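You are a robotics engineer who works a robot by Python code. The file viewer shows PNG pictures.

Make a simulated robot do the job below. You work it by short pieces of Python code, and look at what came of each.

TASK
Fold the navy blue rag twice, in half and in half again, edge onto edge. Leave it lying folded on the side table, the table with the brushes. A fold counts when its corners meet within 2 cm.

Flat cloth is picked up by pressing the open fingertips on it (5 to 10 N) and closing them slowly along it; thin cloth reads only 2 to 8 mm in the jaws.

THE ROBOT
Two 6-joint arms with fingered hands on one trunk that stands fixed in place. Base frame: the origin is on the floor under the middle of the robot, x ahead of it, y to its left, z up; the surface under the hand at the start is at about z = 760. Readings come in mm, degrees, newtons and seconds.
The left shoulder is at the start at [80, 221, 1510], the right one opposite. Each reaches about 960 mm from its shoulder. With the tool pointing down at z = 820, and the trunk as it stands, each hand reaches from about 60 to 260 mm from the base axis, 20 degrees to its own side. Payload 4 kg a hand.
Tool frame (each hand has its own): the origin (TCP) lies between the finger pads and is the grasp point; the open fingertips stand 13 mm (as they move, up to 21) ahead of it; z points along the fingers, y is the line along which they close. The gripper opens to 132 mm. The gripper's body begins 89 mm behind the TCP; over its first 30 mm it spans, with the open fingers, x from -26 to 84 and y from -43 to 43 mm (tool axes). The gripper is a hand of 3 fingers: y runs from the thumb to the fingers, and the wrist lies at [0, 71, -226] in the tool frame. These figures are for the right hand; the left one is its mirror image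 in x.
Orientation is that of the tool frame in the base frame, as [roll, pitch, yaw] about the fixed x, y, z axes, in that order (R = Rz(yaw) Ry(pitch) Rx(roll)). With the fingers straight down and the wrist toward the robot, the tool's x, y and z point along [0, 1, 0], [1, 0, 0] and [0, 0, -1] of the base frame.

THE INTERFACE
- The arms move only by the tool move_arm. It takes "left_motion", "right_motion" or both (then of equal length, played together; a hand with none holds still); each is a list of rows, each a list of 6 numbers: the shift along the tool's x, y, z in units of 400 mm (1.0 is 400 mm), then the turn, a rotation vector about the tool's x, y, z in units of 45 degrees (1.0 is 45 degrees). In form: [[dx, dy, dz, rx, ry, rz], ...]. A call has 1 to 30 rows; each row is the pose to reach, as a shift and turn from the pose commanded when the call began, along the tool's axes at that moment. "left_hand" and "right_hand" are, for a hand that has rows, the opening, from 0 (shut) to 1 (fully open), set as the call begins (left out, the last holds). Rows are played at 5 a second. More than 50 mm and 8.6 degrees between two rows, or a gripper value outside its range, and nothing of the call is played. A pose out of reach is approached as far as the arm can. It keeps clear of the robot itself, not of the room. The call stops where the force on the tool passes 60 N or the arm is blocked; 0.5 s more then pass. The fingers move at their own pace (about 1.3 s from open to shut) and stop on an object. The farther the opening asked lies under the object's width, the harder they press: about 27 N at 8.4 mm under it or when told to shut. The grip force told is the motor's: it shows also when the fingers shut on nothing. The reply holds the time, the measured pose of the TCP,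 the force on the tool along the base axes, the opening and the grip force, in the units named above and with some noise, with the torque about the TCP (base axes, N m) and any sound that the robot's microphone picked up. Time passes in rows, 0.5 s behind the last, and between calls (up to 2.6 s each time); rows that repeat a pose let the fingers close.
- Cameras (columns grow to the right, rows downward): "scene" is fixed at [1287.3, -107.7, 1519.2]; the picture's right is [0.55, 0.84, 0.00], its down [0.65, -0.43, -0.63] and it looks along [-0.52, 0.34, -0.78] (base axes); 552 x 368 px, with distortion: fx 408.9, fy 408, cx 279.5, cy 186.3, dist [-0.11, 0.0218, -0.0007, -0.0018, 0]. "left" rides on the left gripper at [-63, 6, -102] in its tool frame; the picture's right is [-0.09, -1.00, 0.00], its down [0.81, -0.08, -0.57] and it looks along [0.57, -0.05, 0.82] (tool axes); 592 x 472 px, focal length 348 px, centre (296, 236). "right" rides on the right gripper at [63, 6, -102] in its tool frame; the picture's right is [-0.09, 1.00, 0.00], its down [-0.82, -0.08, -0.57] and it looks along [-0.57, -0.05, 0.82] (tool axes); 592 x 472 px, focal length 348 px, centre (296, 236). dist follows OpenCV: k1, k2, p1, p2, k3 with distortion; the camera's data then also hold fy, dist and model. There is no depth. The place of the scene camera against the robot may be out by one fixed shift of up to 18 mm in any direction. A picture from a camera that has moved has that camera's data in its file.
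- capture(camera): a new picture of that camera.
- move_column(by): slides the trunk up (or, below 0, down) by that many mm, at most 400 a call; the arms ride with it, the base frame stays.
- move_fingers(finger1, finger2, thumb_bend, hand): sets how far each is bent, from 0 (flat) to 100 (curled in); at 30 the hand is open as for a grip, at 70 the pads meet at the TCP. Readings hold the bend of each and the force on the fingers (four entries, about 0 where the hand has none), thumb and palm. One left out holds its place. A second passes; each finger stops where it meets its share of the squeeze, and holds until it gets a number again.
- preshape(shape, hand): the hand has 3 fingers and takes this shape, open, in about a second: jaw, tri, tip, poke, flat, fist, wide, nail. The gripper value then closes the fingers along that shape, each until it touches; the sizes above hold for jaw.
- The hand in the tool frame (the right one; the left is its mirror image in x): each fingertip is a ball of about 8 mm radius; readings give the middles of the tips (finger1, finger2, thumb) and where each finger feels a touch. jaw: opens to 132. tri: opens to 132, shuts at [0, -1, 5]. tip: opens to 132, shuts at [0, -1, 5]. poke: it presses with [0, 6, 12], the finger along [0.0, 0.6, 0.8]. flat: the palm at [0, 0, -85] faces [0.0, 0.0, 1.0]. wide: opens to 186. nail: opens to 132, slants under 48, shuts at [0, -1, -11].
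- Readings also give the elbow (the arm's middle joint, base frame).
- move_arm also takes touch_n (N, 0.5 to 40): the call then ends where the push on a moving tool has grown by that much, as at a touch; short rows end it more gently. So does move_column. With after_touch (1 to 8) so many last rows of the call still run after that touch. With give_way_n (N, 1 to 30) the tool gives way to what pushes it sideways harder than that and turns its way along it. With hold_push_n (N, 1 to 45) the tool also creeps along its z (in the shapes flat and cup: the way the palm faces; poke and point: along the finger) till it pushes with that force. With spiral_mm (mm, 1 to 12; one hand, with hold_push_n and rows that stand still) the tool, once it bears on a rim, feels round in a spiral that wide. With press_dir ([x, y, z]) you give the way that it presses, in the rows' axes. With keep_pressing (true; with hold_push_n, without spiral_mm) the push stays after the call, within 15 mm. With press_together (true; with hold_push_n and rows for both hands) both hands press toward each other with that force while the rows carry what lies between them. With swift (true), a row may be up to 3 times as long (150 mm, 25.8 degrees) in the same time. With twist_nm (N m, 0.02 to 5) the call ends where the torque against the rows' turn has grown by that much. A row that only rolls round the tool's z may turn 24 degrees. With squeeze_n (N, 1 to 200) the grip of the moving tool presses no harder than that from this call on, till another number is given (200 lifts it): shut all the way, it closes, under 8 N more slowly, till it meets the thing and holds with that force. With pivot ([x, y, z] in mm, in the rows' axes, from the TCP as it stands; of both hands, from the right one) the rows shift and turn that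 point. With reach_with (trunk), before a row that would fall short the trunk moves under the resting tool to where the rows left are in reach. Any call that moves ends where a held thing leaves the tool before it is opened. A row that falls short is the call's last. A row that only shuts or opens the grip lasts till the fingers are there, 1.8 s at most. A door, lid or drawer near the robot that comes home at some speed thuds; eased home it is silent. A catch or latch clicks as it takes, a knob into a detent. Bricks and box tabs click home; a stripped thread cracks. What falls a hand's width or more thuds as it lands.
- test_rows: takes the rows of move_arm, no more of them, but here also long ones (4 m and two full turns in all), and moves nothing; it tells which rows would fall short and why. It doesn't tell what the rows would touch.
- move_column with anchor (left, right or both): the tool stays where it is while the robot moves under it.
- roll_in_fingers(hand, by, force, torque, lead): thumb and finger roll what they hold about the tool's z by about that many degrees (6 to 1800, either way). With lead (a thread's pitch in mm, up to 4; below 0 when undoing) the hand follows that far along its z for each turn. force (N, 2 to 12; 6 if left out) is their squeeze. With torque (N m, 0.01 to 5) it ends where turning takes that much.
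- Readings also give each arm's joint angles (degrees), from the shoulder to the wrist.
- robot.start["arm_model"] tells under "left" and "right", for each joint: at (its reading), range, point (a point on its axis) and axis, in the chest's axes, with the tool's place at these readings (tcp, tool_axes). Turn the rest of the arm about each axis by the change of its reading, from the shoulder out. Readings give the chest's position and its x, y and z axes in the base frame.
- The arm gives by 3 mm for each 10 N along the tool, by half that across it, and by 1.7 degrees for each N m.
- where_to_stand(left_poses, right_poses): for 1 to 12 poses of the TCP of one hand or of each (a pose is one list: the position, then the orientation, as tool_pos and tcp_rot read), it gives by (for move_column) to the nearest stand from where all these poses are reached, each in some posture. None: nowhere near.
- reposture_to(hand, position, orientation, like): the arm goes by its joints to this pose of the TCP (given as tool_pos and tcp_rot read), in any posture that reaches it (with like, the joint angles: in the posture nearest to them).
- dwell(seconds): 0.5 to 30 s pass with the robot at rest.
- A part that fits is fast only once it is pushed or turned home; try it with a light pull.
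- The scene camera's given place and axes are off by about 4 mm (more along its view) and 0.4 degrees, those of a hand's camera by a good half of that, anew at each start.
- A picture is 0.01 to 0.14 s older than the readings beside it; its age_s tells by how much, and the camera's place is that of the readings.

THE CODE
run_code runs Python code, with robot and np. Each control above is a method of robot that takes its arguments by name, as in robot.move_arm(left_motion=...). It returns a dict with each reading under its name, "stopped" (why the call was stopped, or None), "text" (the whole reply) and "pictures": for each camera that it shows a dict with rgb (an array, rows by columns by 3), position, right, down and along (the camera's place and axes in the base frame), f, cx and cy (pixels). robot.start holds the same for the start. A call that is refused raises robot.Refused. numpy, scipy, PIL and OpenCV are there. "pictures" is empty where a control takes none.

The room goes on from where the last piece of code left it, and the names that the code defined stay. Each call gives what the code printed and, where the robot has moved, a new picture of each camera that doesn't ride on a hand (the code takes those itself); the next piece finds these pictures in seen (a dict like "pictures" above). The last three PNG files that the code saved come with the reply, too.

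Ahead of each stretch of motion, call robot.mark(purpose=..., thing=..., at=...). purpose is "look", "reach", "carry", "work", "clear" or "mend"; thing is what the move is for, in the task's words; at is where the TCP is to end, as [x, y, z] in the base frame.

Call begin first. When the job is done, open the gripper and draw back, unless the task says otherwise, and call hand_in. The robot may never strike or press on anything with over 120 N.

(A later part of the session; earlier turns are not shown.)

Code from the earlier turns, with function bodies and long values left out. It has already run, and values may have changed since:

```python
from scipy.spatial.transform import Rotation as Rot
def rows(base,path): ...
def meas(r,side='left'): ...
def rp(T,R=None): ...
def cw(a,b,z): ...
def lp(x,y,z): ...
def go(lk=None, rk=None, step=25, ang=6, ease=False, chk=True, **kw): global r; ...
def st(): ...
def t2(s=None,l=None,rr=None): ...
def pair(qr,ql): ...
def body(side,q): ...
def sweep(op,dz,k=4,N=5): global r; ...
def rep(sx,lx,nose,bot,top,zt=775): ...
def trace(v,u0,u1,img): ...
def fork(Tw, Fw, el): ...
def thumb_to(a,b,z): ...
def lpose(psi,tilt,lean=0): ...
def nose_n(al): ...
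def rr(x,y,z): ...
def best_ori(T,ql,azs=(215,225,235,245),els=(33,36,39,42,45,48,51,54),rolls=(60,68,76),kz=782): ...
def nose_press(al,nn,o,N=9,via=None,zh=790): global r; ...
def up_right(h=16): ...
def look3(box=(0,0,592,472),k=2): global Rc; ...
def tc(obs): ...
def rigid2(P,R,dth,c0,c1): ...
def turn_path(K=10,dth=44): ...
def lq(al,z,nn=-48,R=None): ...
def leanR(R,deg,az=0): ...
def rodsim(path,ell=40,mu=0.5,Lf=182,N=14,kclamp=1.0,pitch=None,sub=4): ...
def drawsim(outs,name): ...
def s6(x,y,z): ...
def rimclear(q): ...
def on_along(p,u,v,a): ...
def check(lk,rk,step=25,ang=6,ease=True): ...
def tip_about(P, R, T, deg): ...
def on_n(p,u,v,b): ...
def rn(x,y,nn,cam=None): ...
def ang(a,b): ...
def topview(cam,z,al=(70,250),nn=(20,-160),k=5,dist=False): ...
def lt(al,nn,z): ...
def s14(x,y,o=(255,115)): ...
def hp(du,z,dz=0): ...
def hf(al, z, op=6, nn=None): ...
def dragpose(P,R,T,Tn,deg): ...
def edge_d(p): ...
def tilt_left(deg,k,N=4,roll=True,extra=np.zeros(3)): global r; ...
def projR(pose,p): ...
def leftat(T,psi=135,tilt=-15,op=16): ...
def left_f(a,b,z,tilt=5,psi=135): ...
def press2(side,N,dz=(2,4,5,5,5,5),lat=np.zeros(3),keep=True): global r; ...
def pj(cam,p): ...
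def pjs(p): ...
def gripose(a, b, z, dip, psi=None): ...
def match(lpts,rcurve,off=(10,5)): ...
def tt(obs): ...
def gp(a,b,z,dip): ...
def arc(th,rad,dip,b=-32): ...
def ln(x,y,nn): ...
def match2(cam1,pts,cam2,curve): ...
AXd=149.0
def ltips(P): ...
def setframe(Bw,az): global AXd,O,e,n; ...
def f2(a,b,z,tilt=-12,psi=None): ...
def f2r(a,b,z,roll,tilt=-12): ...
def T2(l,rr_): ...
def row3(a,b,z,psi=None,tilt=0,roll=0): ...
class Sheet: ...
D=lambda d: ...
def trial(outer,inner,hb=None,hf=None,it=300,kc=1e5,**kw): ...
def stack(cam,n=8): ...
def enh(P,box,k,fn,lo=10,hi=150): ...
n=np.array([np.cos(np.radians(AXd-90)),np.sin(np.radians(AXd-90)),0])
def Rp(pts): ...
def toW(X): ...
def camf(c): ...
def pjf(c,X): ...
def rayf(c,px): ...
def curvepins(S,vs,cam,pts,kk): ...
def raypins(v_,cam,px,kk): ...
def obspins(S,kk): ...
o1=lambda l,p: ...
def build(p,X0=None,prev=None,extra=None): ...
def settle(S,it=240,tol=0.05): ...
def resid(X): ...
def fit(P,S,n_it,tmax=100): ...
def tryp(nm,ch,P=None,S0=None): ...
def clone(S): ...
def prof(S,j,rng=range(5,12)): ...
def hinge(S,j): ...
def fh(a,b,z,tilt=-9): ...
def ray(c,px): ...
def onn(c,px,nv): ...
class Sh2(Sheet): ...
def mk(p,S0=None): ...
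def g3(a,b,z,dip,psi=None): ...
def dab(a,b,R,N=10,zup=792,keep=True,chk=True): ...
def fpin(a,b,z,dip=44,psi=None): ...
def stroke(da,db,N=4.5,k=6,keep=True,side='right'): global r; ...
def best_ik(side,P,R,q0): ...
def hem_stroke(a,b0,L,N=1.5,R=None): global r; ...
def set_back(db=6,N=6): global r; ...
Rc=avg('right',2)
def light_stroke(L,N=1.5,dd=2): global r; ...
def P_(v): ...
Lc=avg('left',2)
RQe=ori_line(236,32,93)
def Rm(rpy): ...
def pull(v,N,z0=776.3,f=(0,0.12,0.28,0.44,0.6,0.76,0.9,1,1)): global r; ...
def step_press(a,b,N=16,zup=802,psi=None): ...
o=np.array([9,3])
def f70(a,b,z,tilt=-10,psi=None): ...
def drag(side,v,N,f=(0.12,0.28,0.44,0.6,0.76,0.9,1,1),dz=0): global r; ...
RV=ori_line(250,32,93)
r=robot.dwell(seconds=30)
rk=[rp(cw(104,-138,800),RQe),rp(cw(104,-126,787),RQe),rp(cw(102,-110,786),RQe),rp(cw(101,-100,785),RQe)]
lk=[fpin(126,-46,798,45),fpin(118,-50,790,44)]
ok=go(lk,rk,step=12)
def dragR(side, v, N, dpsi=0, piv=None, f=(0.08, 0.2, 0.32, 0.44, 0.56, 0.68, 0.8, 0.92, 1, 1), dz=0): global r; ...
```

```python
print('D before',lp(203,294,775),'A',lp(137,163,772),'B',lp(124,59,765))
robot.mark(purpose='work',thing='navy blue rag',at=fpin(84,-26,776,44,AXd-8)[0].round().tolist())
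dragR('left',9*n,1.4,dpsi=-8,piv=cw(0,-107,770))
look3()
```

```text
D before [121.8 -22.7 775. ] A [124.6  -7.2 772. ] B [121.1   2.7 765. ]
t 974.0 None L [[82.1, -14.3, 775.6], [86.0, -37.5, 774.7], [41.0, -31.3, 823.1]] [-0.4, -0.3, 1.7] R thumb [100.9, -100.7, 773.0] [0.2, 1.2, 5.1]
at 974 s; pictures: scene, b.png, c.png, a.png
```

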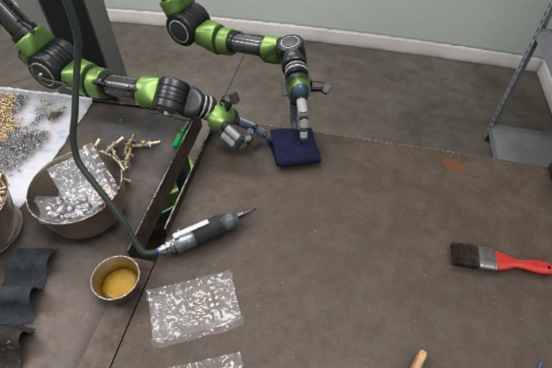

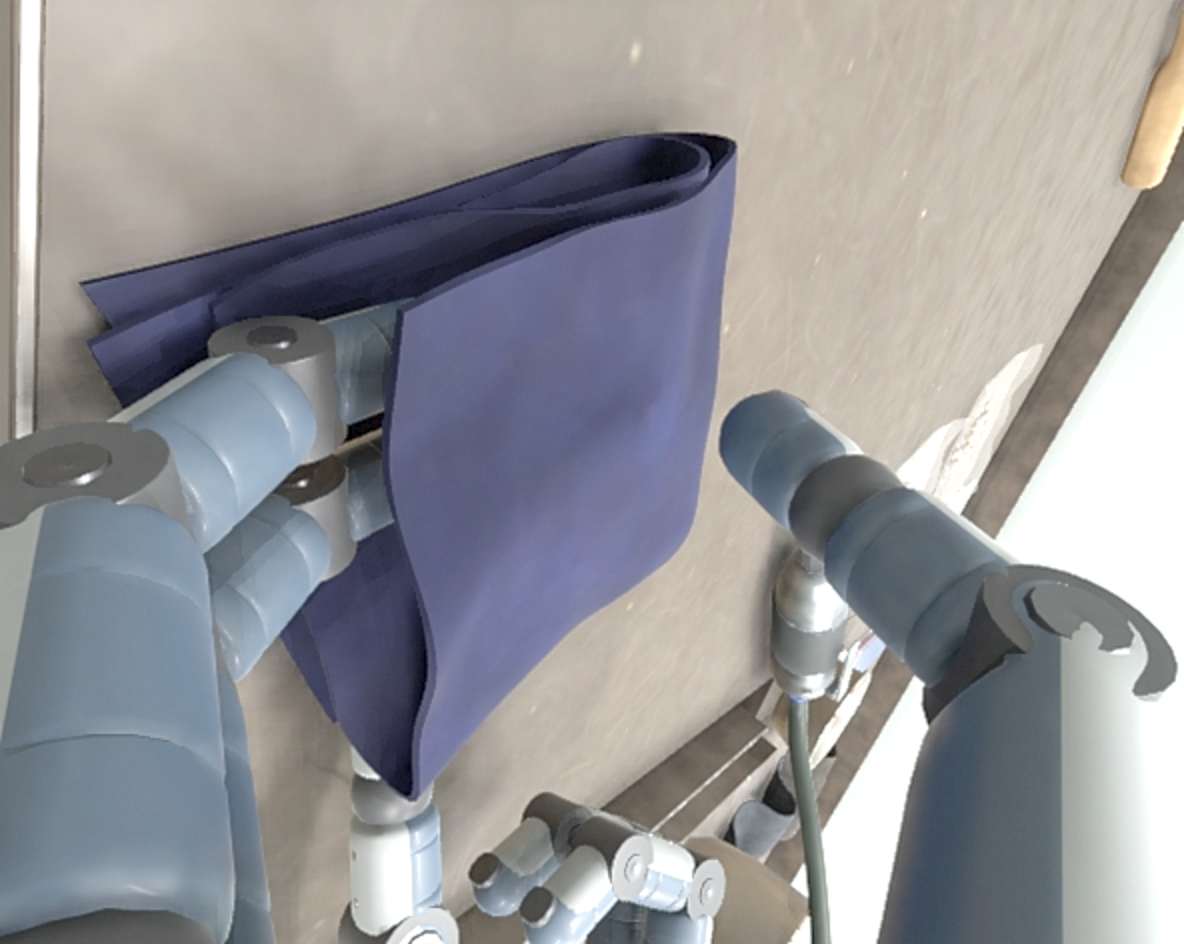

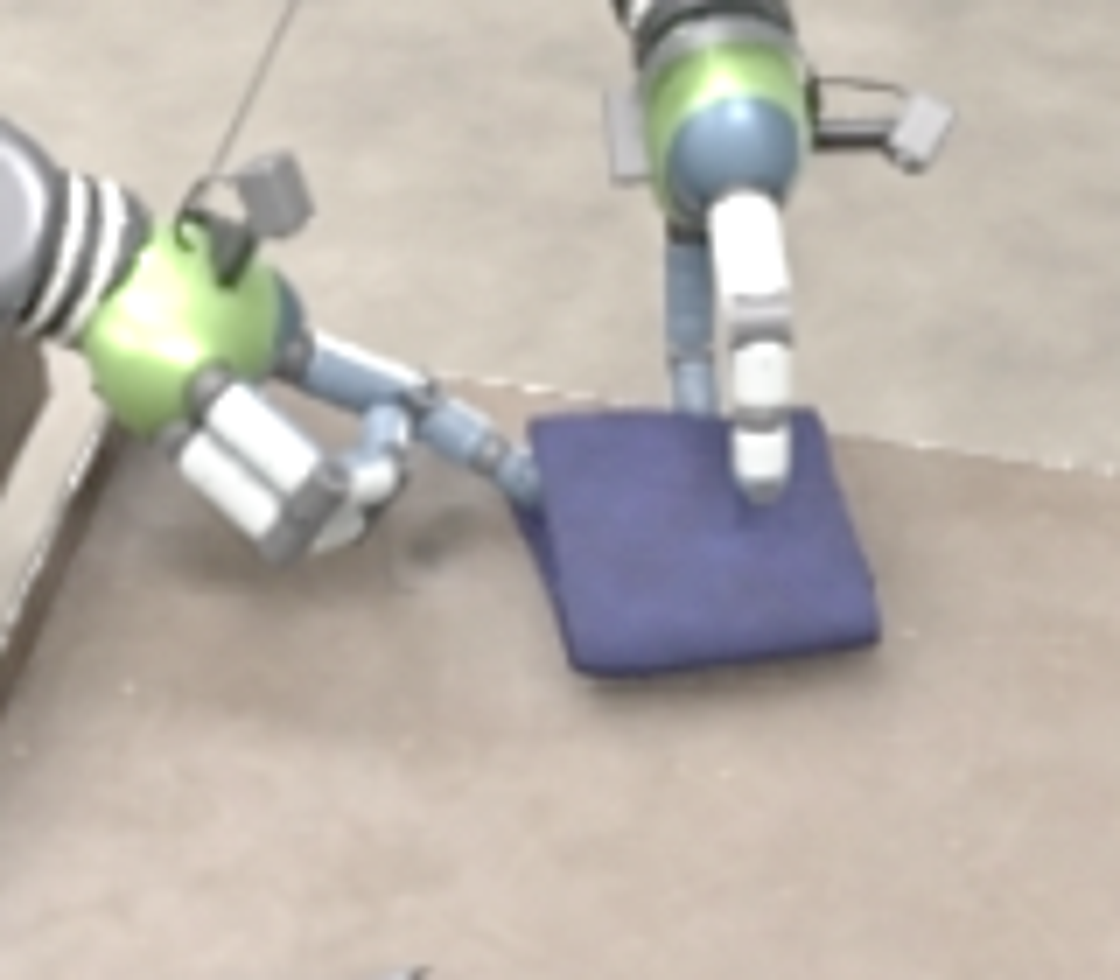

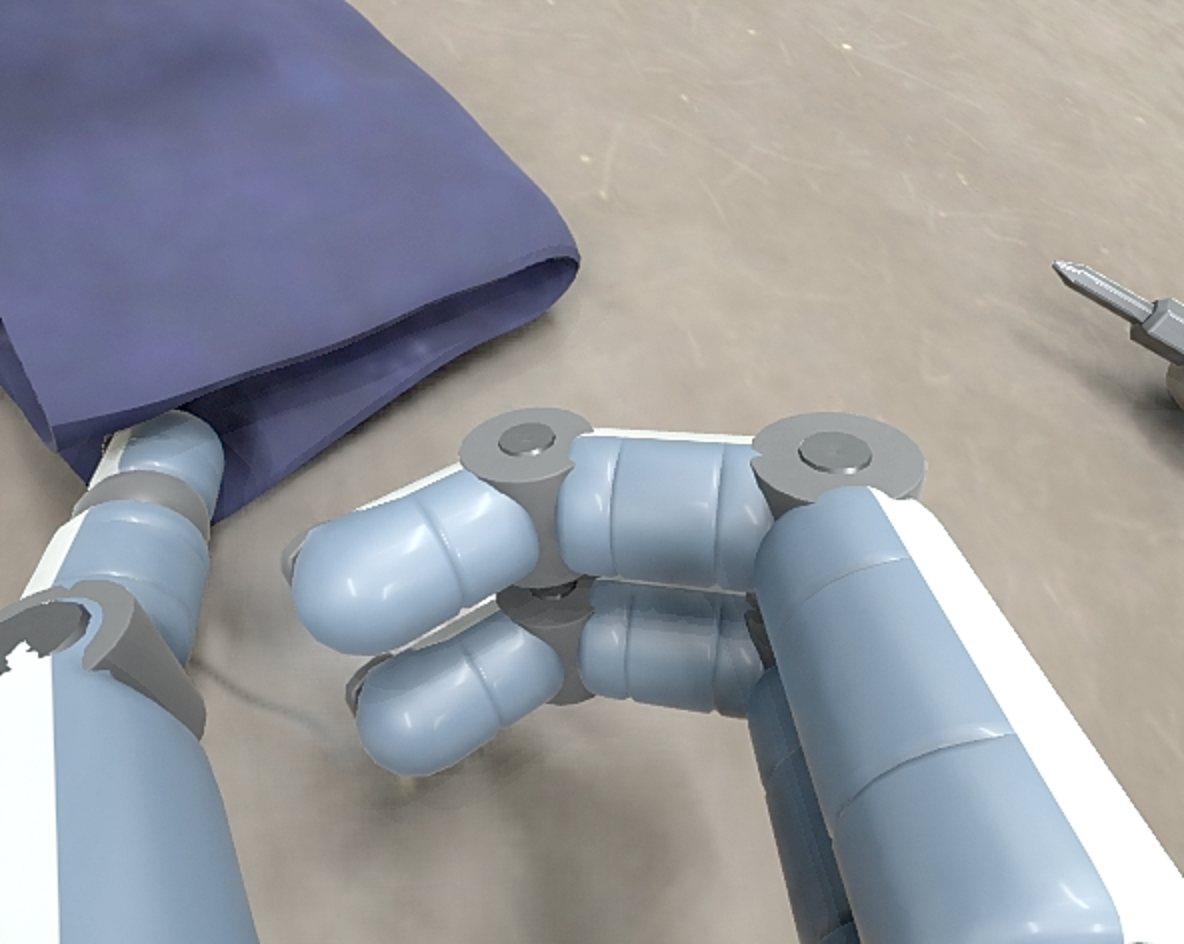

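```python
print('D',lp(213,303,775),'A',lp(89,343,770),'B',lp(80,284,765),'C',t2(s=(815,410),l=(400,311)),'NR',T2((414,799),(55,455)))
press2('left',6,dz=(1,2,2))
robot.mark(purpose='reach',thing='navy blue rag',at=rp(cw(94,-76,826),RQe)[0].round().tolist())
rk=[rp(cw(101,-102,786),RQe),rp(cw(101,-114,790),RQe),rp(cw(100,-124,802),RQe),rp(cw(98,-118,822),RQe),rp(cw(95,-96,830),RQe),rp(cw(94,-78,828),RQe)]
_=check(None,rk,step=14,ease=False)
```

```text
D [108.3   1.7 775. ] A [122.1  -0.3 770. ] B [119.3   4.8 765. ] C ([93.6, 4.1, 795.8], 1.3) NR ([114.0, -102.2, 794.3], [2.2, 2.2])
t 975.3 None L [[81.1, -15.5, 773.1], [84.6, -37.7, 772.3], [40.4, -31.5, 819.9]] [-1.0, -0.1, 6.5] R thumb [101.0, -100.8, 772.9] [0.5, 1.3, 4.7]
[65.0, -29.0, 798.0] [101.0, -102.0, 786.0] 0.0 0.0 (47, 'thumb') low 869 rim 52 hose 153 kn 807
[65.0, -29.0, 798.0] [101.0, -114.0, 790.0] 0.0 0.0 (59, 'thumb') low 863 rim 49 hose 147 kn 811
[65.0, -29.0, 798.0] [100.0, -123.0, 799.0] 0.0 0.0 (69, 'thumb') low 858 rim 53 hose 139 kn 821
[65.0, -29.0, 798.0] [99.0, -122.0, 812.0] 0.0 0.0 (70, 'thumb') low 860 rim 65 hose 134 kn 834
[65.0, -29.0, 798.0] [98.0, -117.0, 823.0] 0.0 0.0 (65, 'thumb') low 864 rim 77 hose 133 kn 845
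[65.0, -29.0, 798.0] [96.0, -105.0, 829.0] 0.0 0.0 (54, 'thumb') low 871 rim 87 hose 136 kn 850
[65.0, -29.0, 798.0] [95.0, -91.0, 830.0] 0.0 0.0 (44, 'thumb') low 879 rim 95 hose 141 kn 851
[65.0, -29.0, 798.0] [94.0, -78.0, 828.0] 0.0 0.0 (35, 'thumb') low 887 rim 101 hose 145 kn 849
at 975 s; pictures: scene
```

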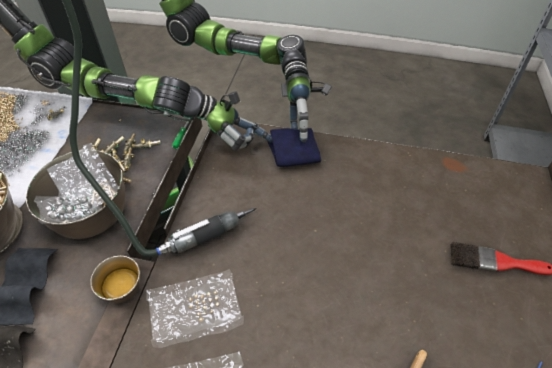

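```python
rk=[rp(cw(101,-103,784),RQe),rp(cw(101,-116,789),RQe),rp(cw(100,-125,802),RQe),rp(cw(99,-119,821),RQe),rp(cw(98,-96,828),RQe),rp(cw(98,-74,822),RQe)]
go(None,rk,step=14)
look3()
```

```text
rows 9 err 0.0 gap 28.0 hose 133.0 low 858.0
t 977.6 None L [[82.4, -13.2, 774.0], [85.8, -37.3, 774.0], [40.6, -29.9, 822.5]] [0.3, -1.0, 6.5] R thumb [98.5, -73.5, 818.7] [-0.5, -0.5, -0.1]
at 978 s; pictures: scene, b.png, c.png, a.png
```

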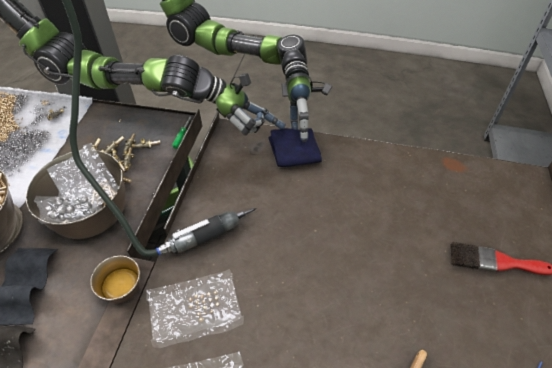

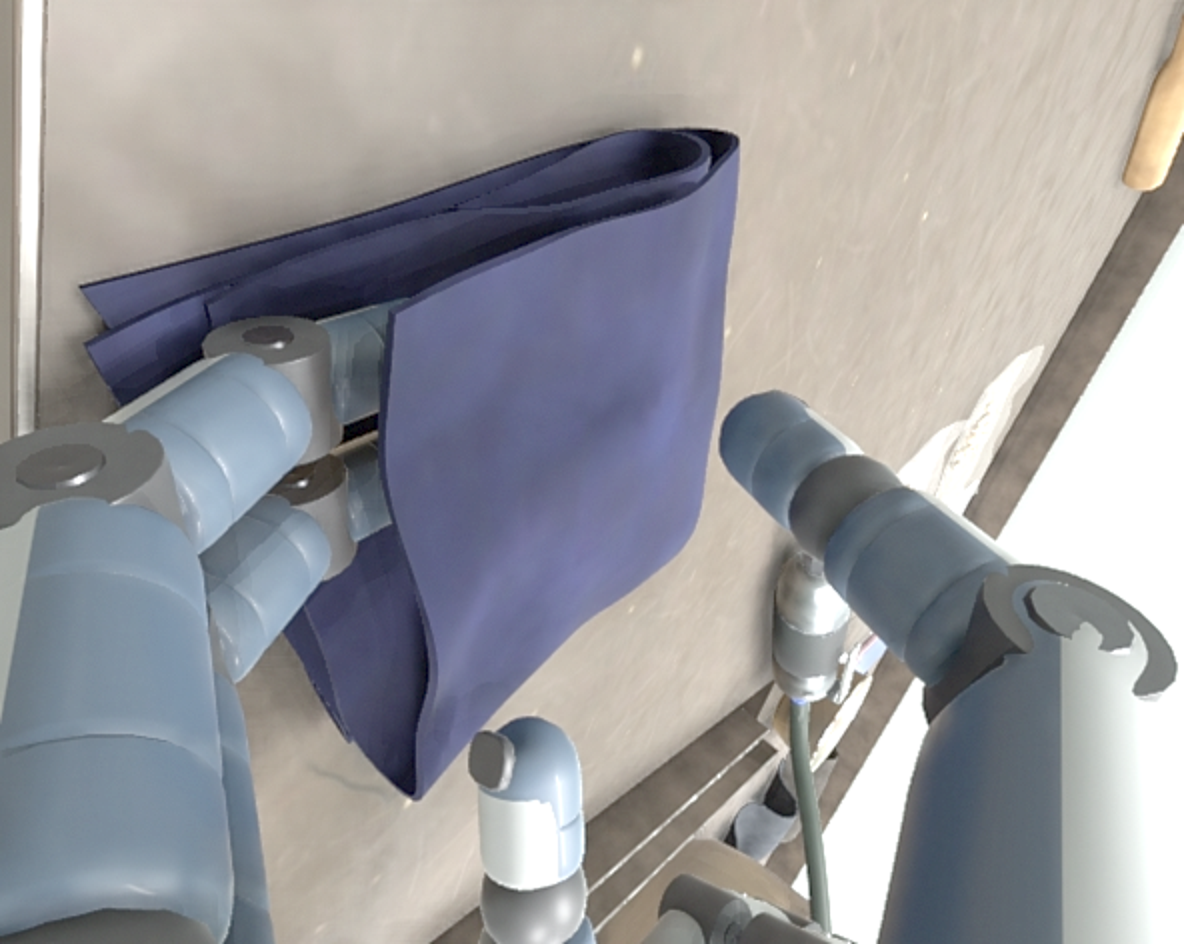

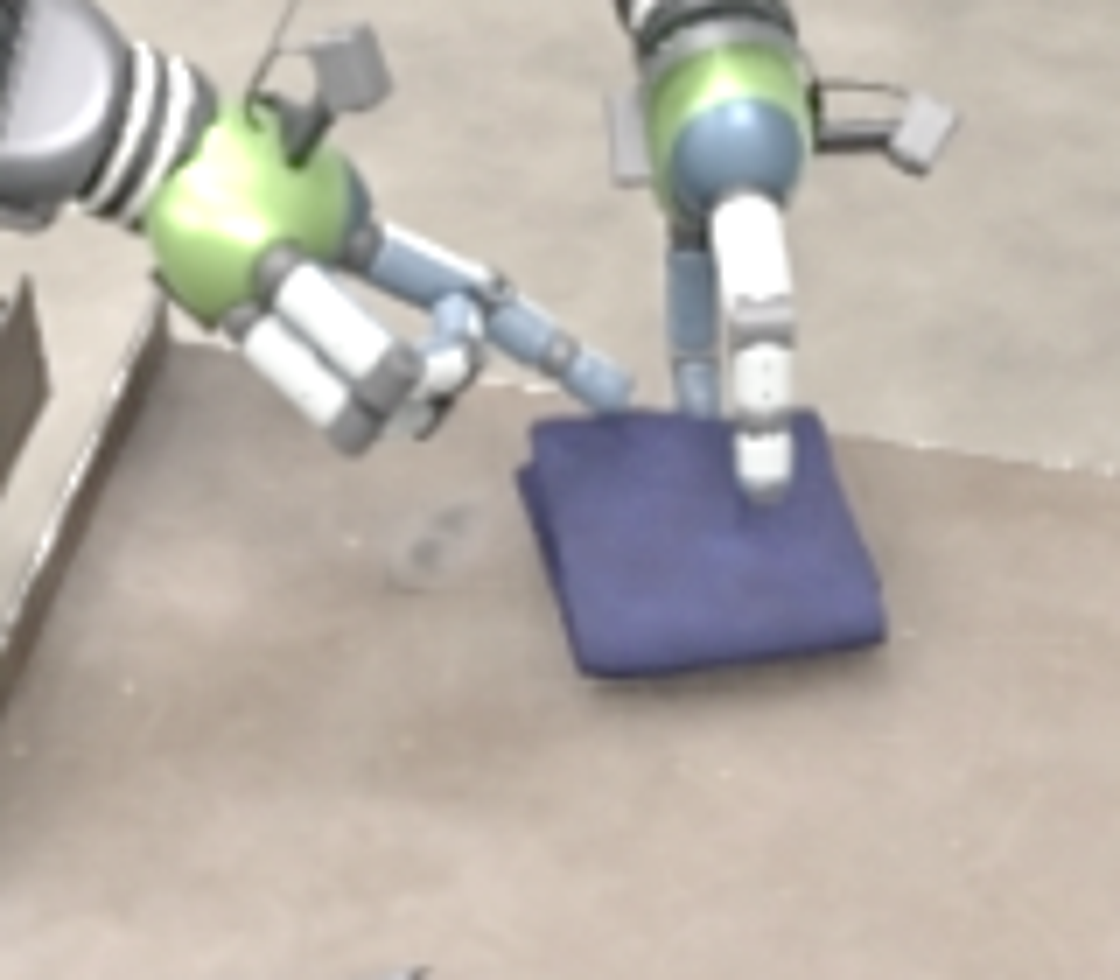

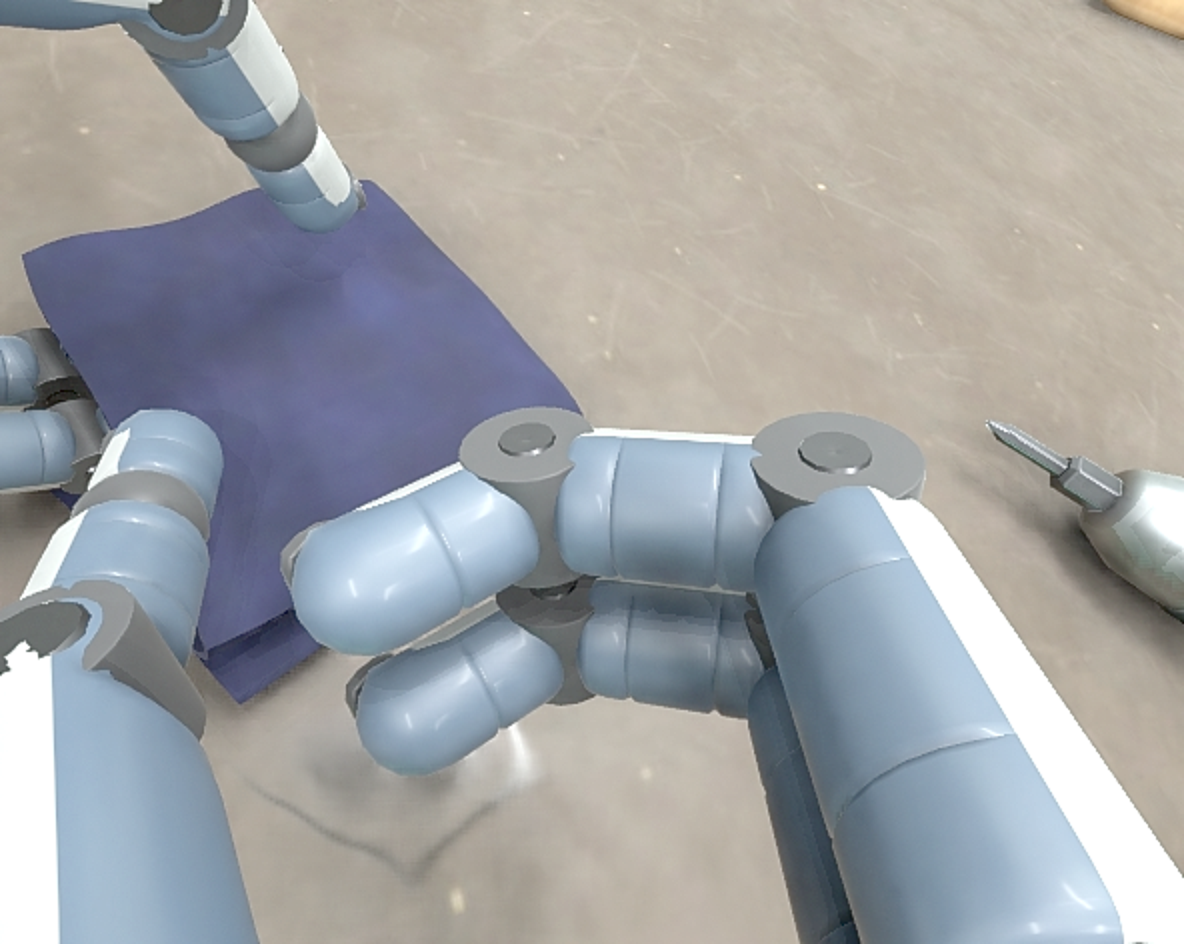

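```python
robot.mark(purpose='work',thing='navy blue rag',at=rp(cw(96,-108,776),RQe)[0].round().tolist())
go(None,[rp(cw(97,-71,803),RQe),rp(cw(97,-73,783),RQe)],step=11)
press2('right',2.5,dz=(3,5,6,6))
drag('right',-17*n,2.5)
look3()
```

```text
rows 4 err 0.0 gap 16.0 hose 155.0 low 888.0
t 979.0 None L [[82.4, -13.2, 773.9], [85.8, -37.3, 773.9], [40.6, -29.8, 822.4]] [1.5, -1.5, 6.0] R thumb [96.4, -73.2, 783.1] [0.4, -0.8, 0.5]
t 980.3 None L [[82.7, -13.2, 773.8], [84.9, -37.7, 774.9], [40.9, -29.8, 822.3]] [0.0, -1.4, 7.4] R thumb [96.6, -73.5, 777.8] [1.0, -1.0, 3.2]
t 982.3 None L [[82.4, -13.3, 773.9], [85.4, -37.1, 774.0], [40.7, -30.0, 822.4]] [0.4, -1.6, 7.6] R thumb [96.9, -89.7, 776.5] [0.9, 2.1, 3.5]
at 982 s; pictures: scene, b.png, c.png, a.png
```

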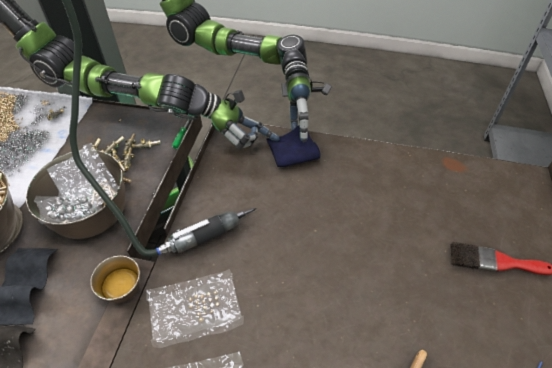

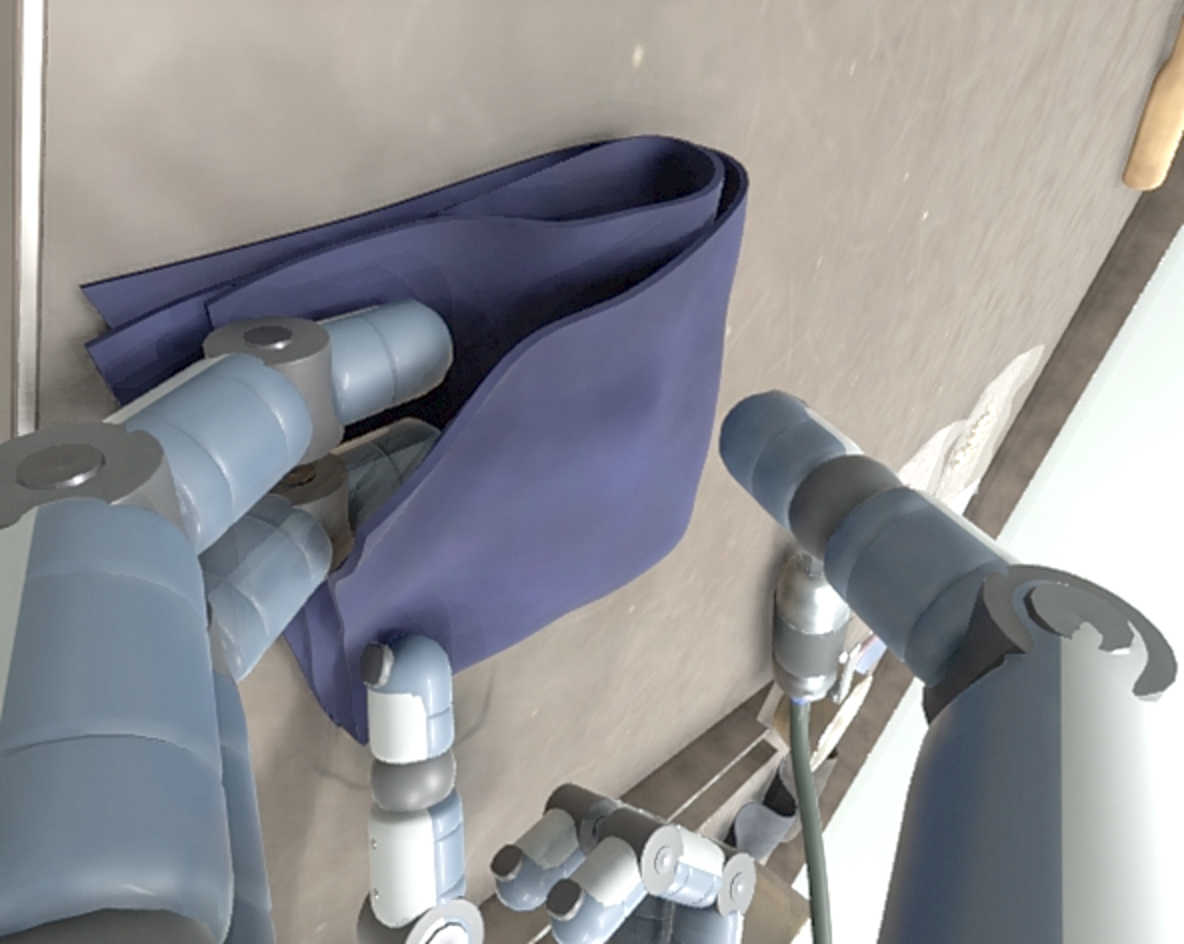

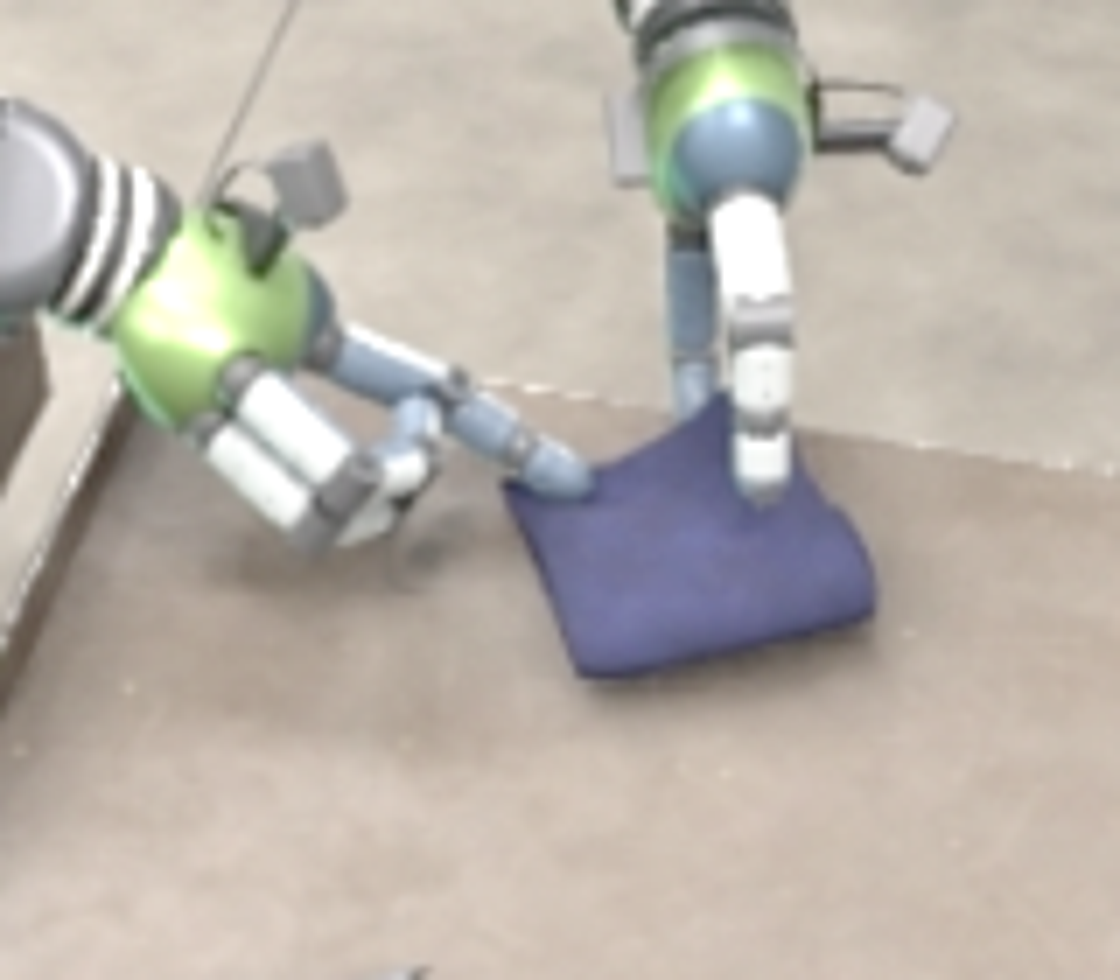

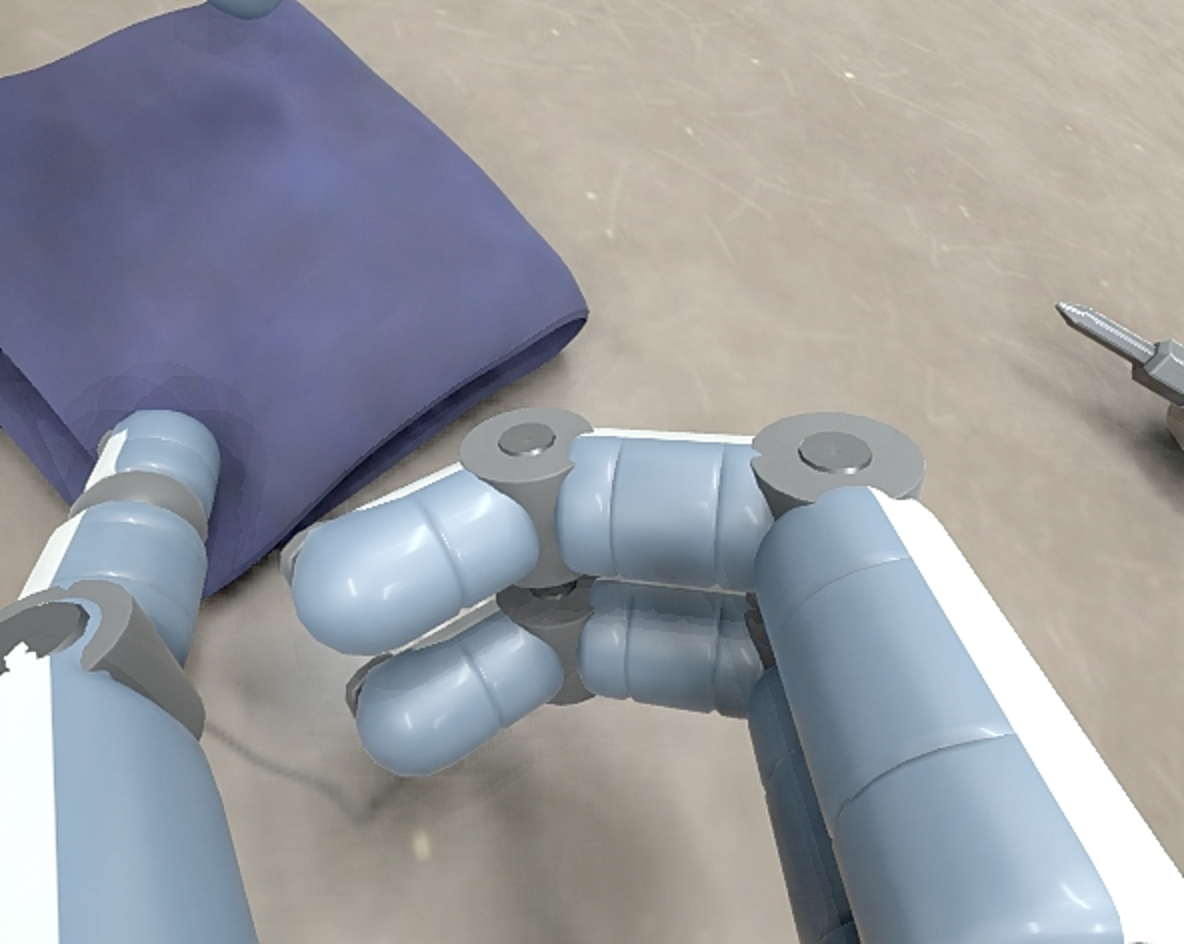

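```python
print('C',t2(s=(722,392),l=(354,545)),t2(s=(722,392),l=(335,578)))
print('NR',t2(s=(501,484),l=(363,743)),[lp(363,743,z).tolist() for z in (765,768,771)])
print('hem',[rr(x+9,y+3,z).tolist() for x,y,z in ((205,597,767),(270,548,768),(330,490,772),(400,432,777),(500,360,782))])
P=stack('left',8); enh(P,(130,220,270,400),6,'b.png',20,150)
```

```text
C ([108.1, -26.2, 797.4], 0.0) ([110.8, -27.3, 797.3], 2.3)
NR ([109.4, -110.9, 769.3], 1.6) [[109.2, -120.0, 765.0], [109.9, -115.2, 768.0], [110.6, -110.4, 771.0]]
hem [[106.5, -111.1, 767.0], [92.9, -110.2, 768.0], [78.2, -108.3, 772.0], [61.3, -107.7, 777.0], [35.6, -107.7, 782.0]]
at 982 s; pictures: b.png
```

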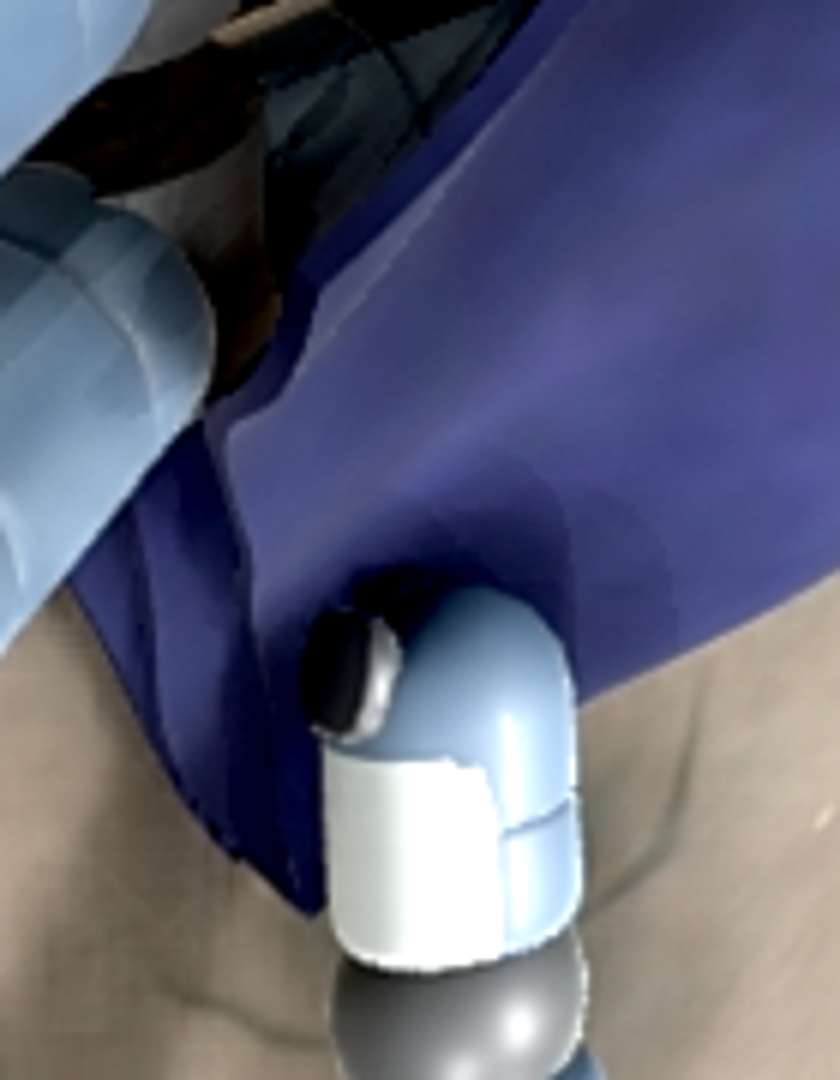

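```python
press2('right',7,dz=(1,2,2,2,2,2,2,2),lat=-2*n)
r=robot.dwell(seconds=4)
robot.mark(purpose='clear',thing='navy blue rag',at=rp(cw(98,-120,826),RQe)[0].round().tolist())
go(None,[rp(cw(97,-90,792),RQe),rp(cw(97,-88,810),RQe),rp(cw(98,-104,826),RQe),rp(cw(100,-130,826),RV)],step=13)
look3()
```

```text
t 984.2 None L [[82.6, -13.6, 774.0], [85.5, -37.4, 774.1], [40.8, -30.2, 822.5]] [0.5, -1.5, 6.2] R thumb [98.0, -89.8, 774.9] [1.5, 3.5, 6.9]
rows 8 err 0.0 gap 34.0 hose 87.0 low 869.0
t 991.2 None L [[82.6, -13.3, 773.9], [85.6, -37.1, 774.1], [40.8, -30.0, 822.4]] [-1.0, -1.0, 6.7] R thumb [101.3, -131.6, 820.6] [0.2, -0.6, 0.0]
at 991 s; pictures: scene, b.png, c.png, a.png
```

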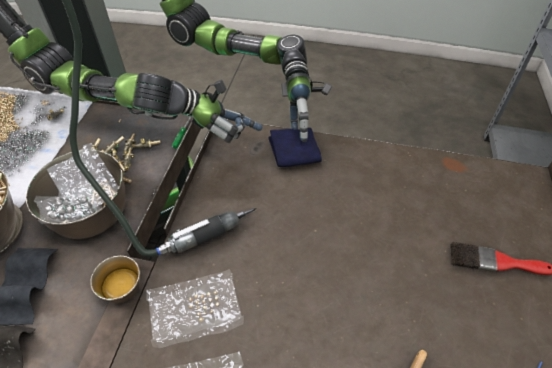

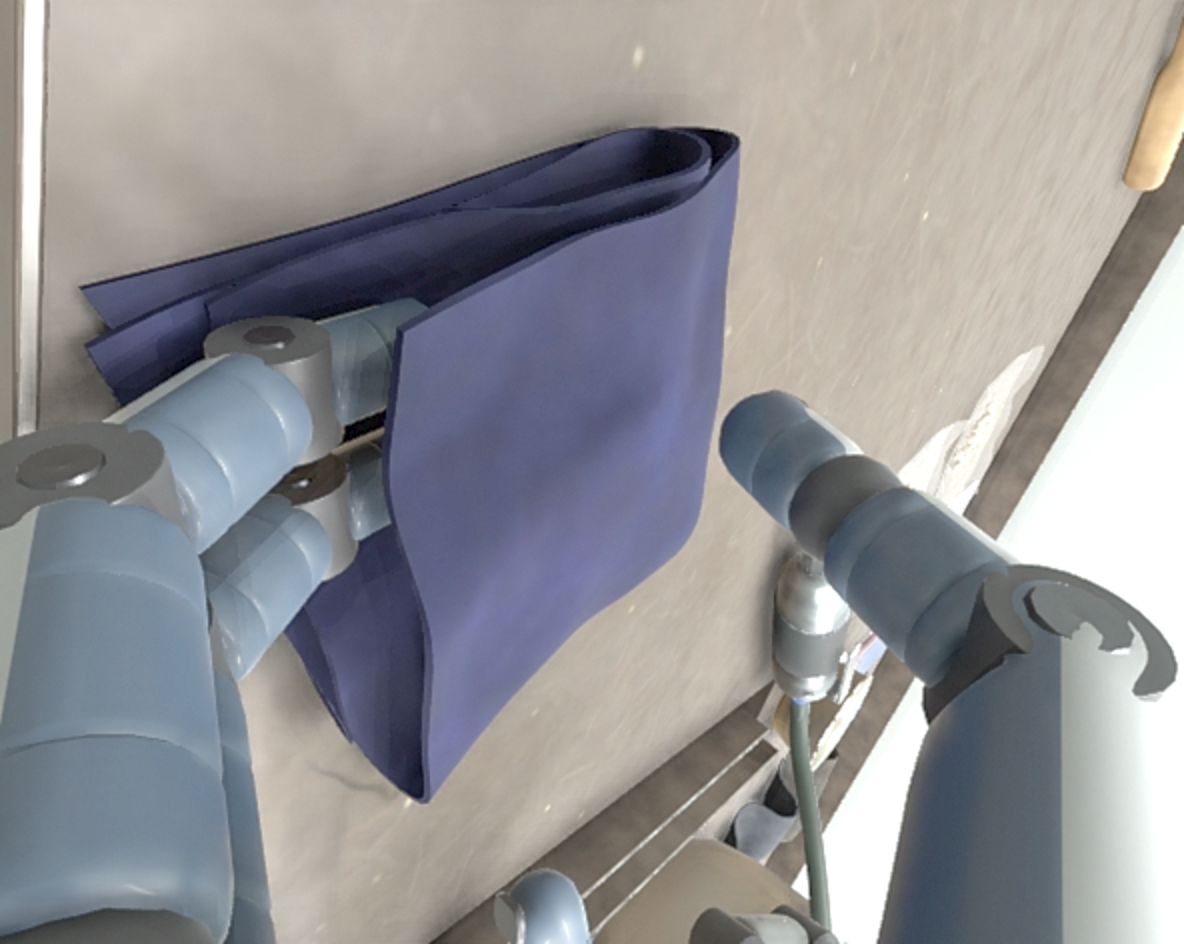

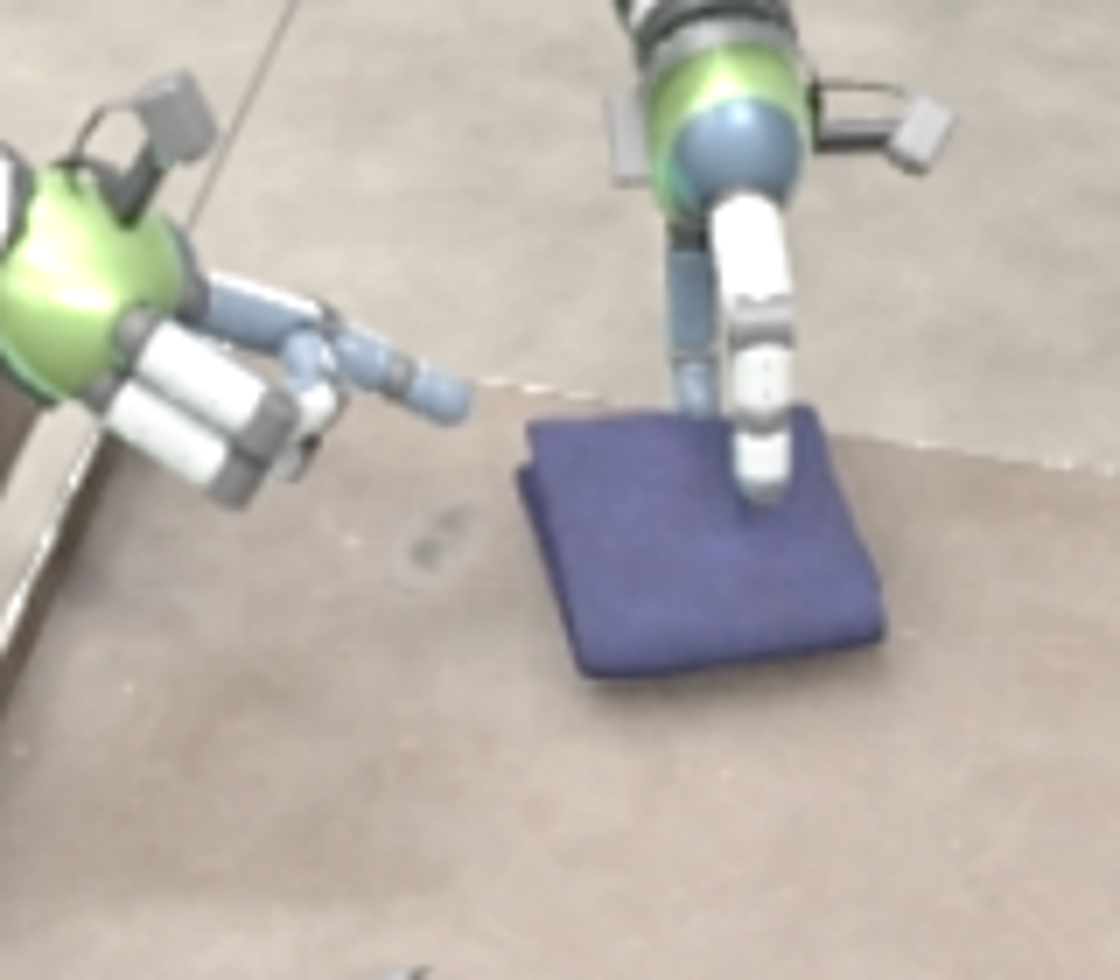

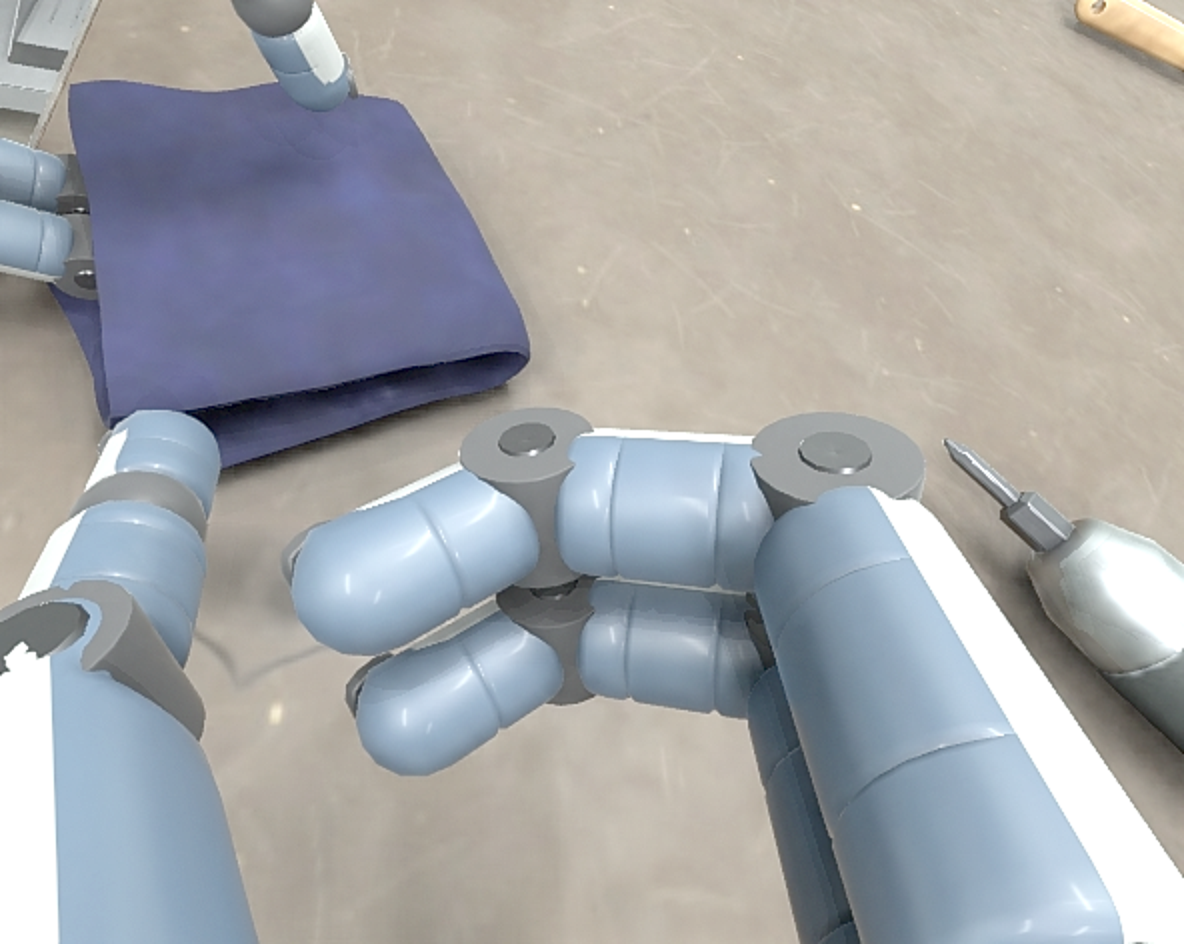

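```python
ref=dict(L=Lc,R=Rc)
robot.mark(purpose='work',thing='navy blue rag',at=rp(cw(97,-95,776),RQe)[0].round().tolist())
go(None,[rp(cw(99,-104,824),RQe),rp(cw(98,-78,816),RQe),rp(cw(98,-76,800),RQe),rp(cw(98,-77,783),RQe)],step=15)
press2('right',2.5,dz=(3,5,6,6))
drag('right',-19*n,2.5)
look3()
```

```text
rows 7 err 0.0 gap 21.0 hose 106.0 low 869.0
t 993.2 None L [[82.7, -13.2, 773.9], [85.8, -37.0, 774.1], [40.9, -29.9, 822.4]] [0.0, -0.8, 6.3] R thumb [98.7, -76.8, 781.7] [-0.5, 1.1, -0.1]
t 994.2 None L [[82.7, -13.3, 774.1], [85.2, -36.3, 773.4], [40.9, -30.0, 822.6]] [-0.2, -0.6, 6.4] R thumb [97.3, -77.1, 775.3] [1.0, -1.0, 3.2]
t 996.5 None L [[82.6, -13.4, 774.0], [85.0, -37.0, 775.0], [40.6, -30.0, 822.3]] [-0.2, -1.1, 6.9] R thumb [100.6, -95.8, 776.4] [0.3, 1.0, 1.9]
at 996 s; pictures: scene, b.png, c.png, a.png
```

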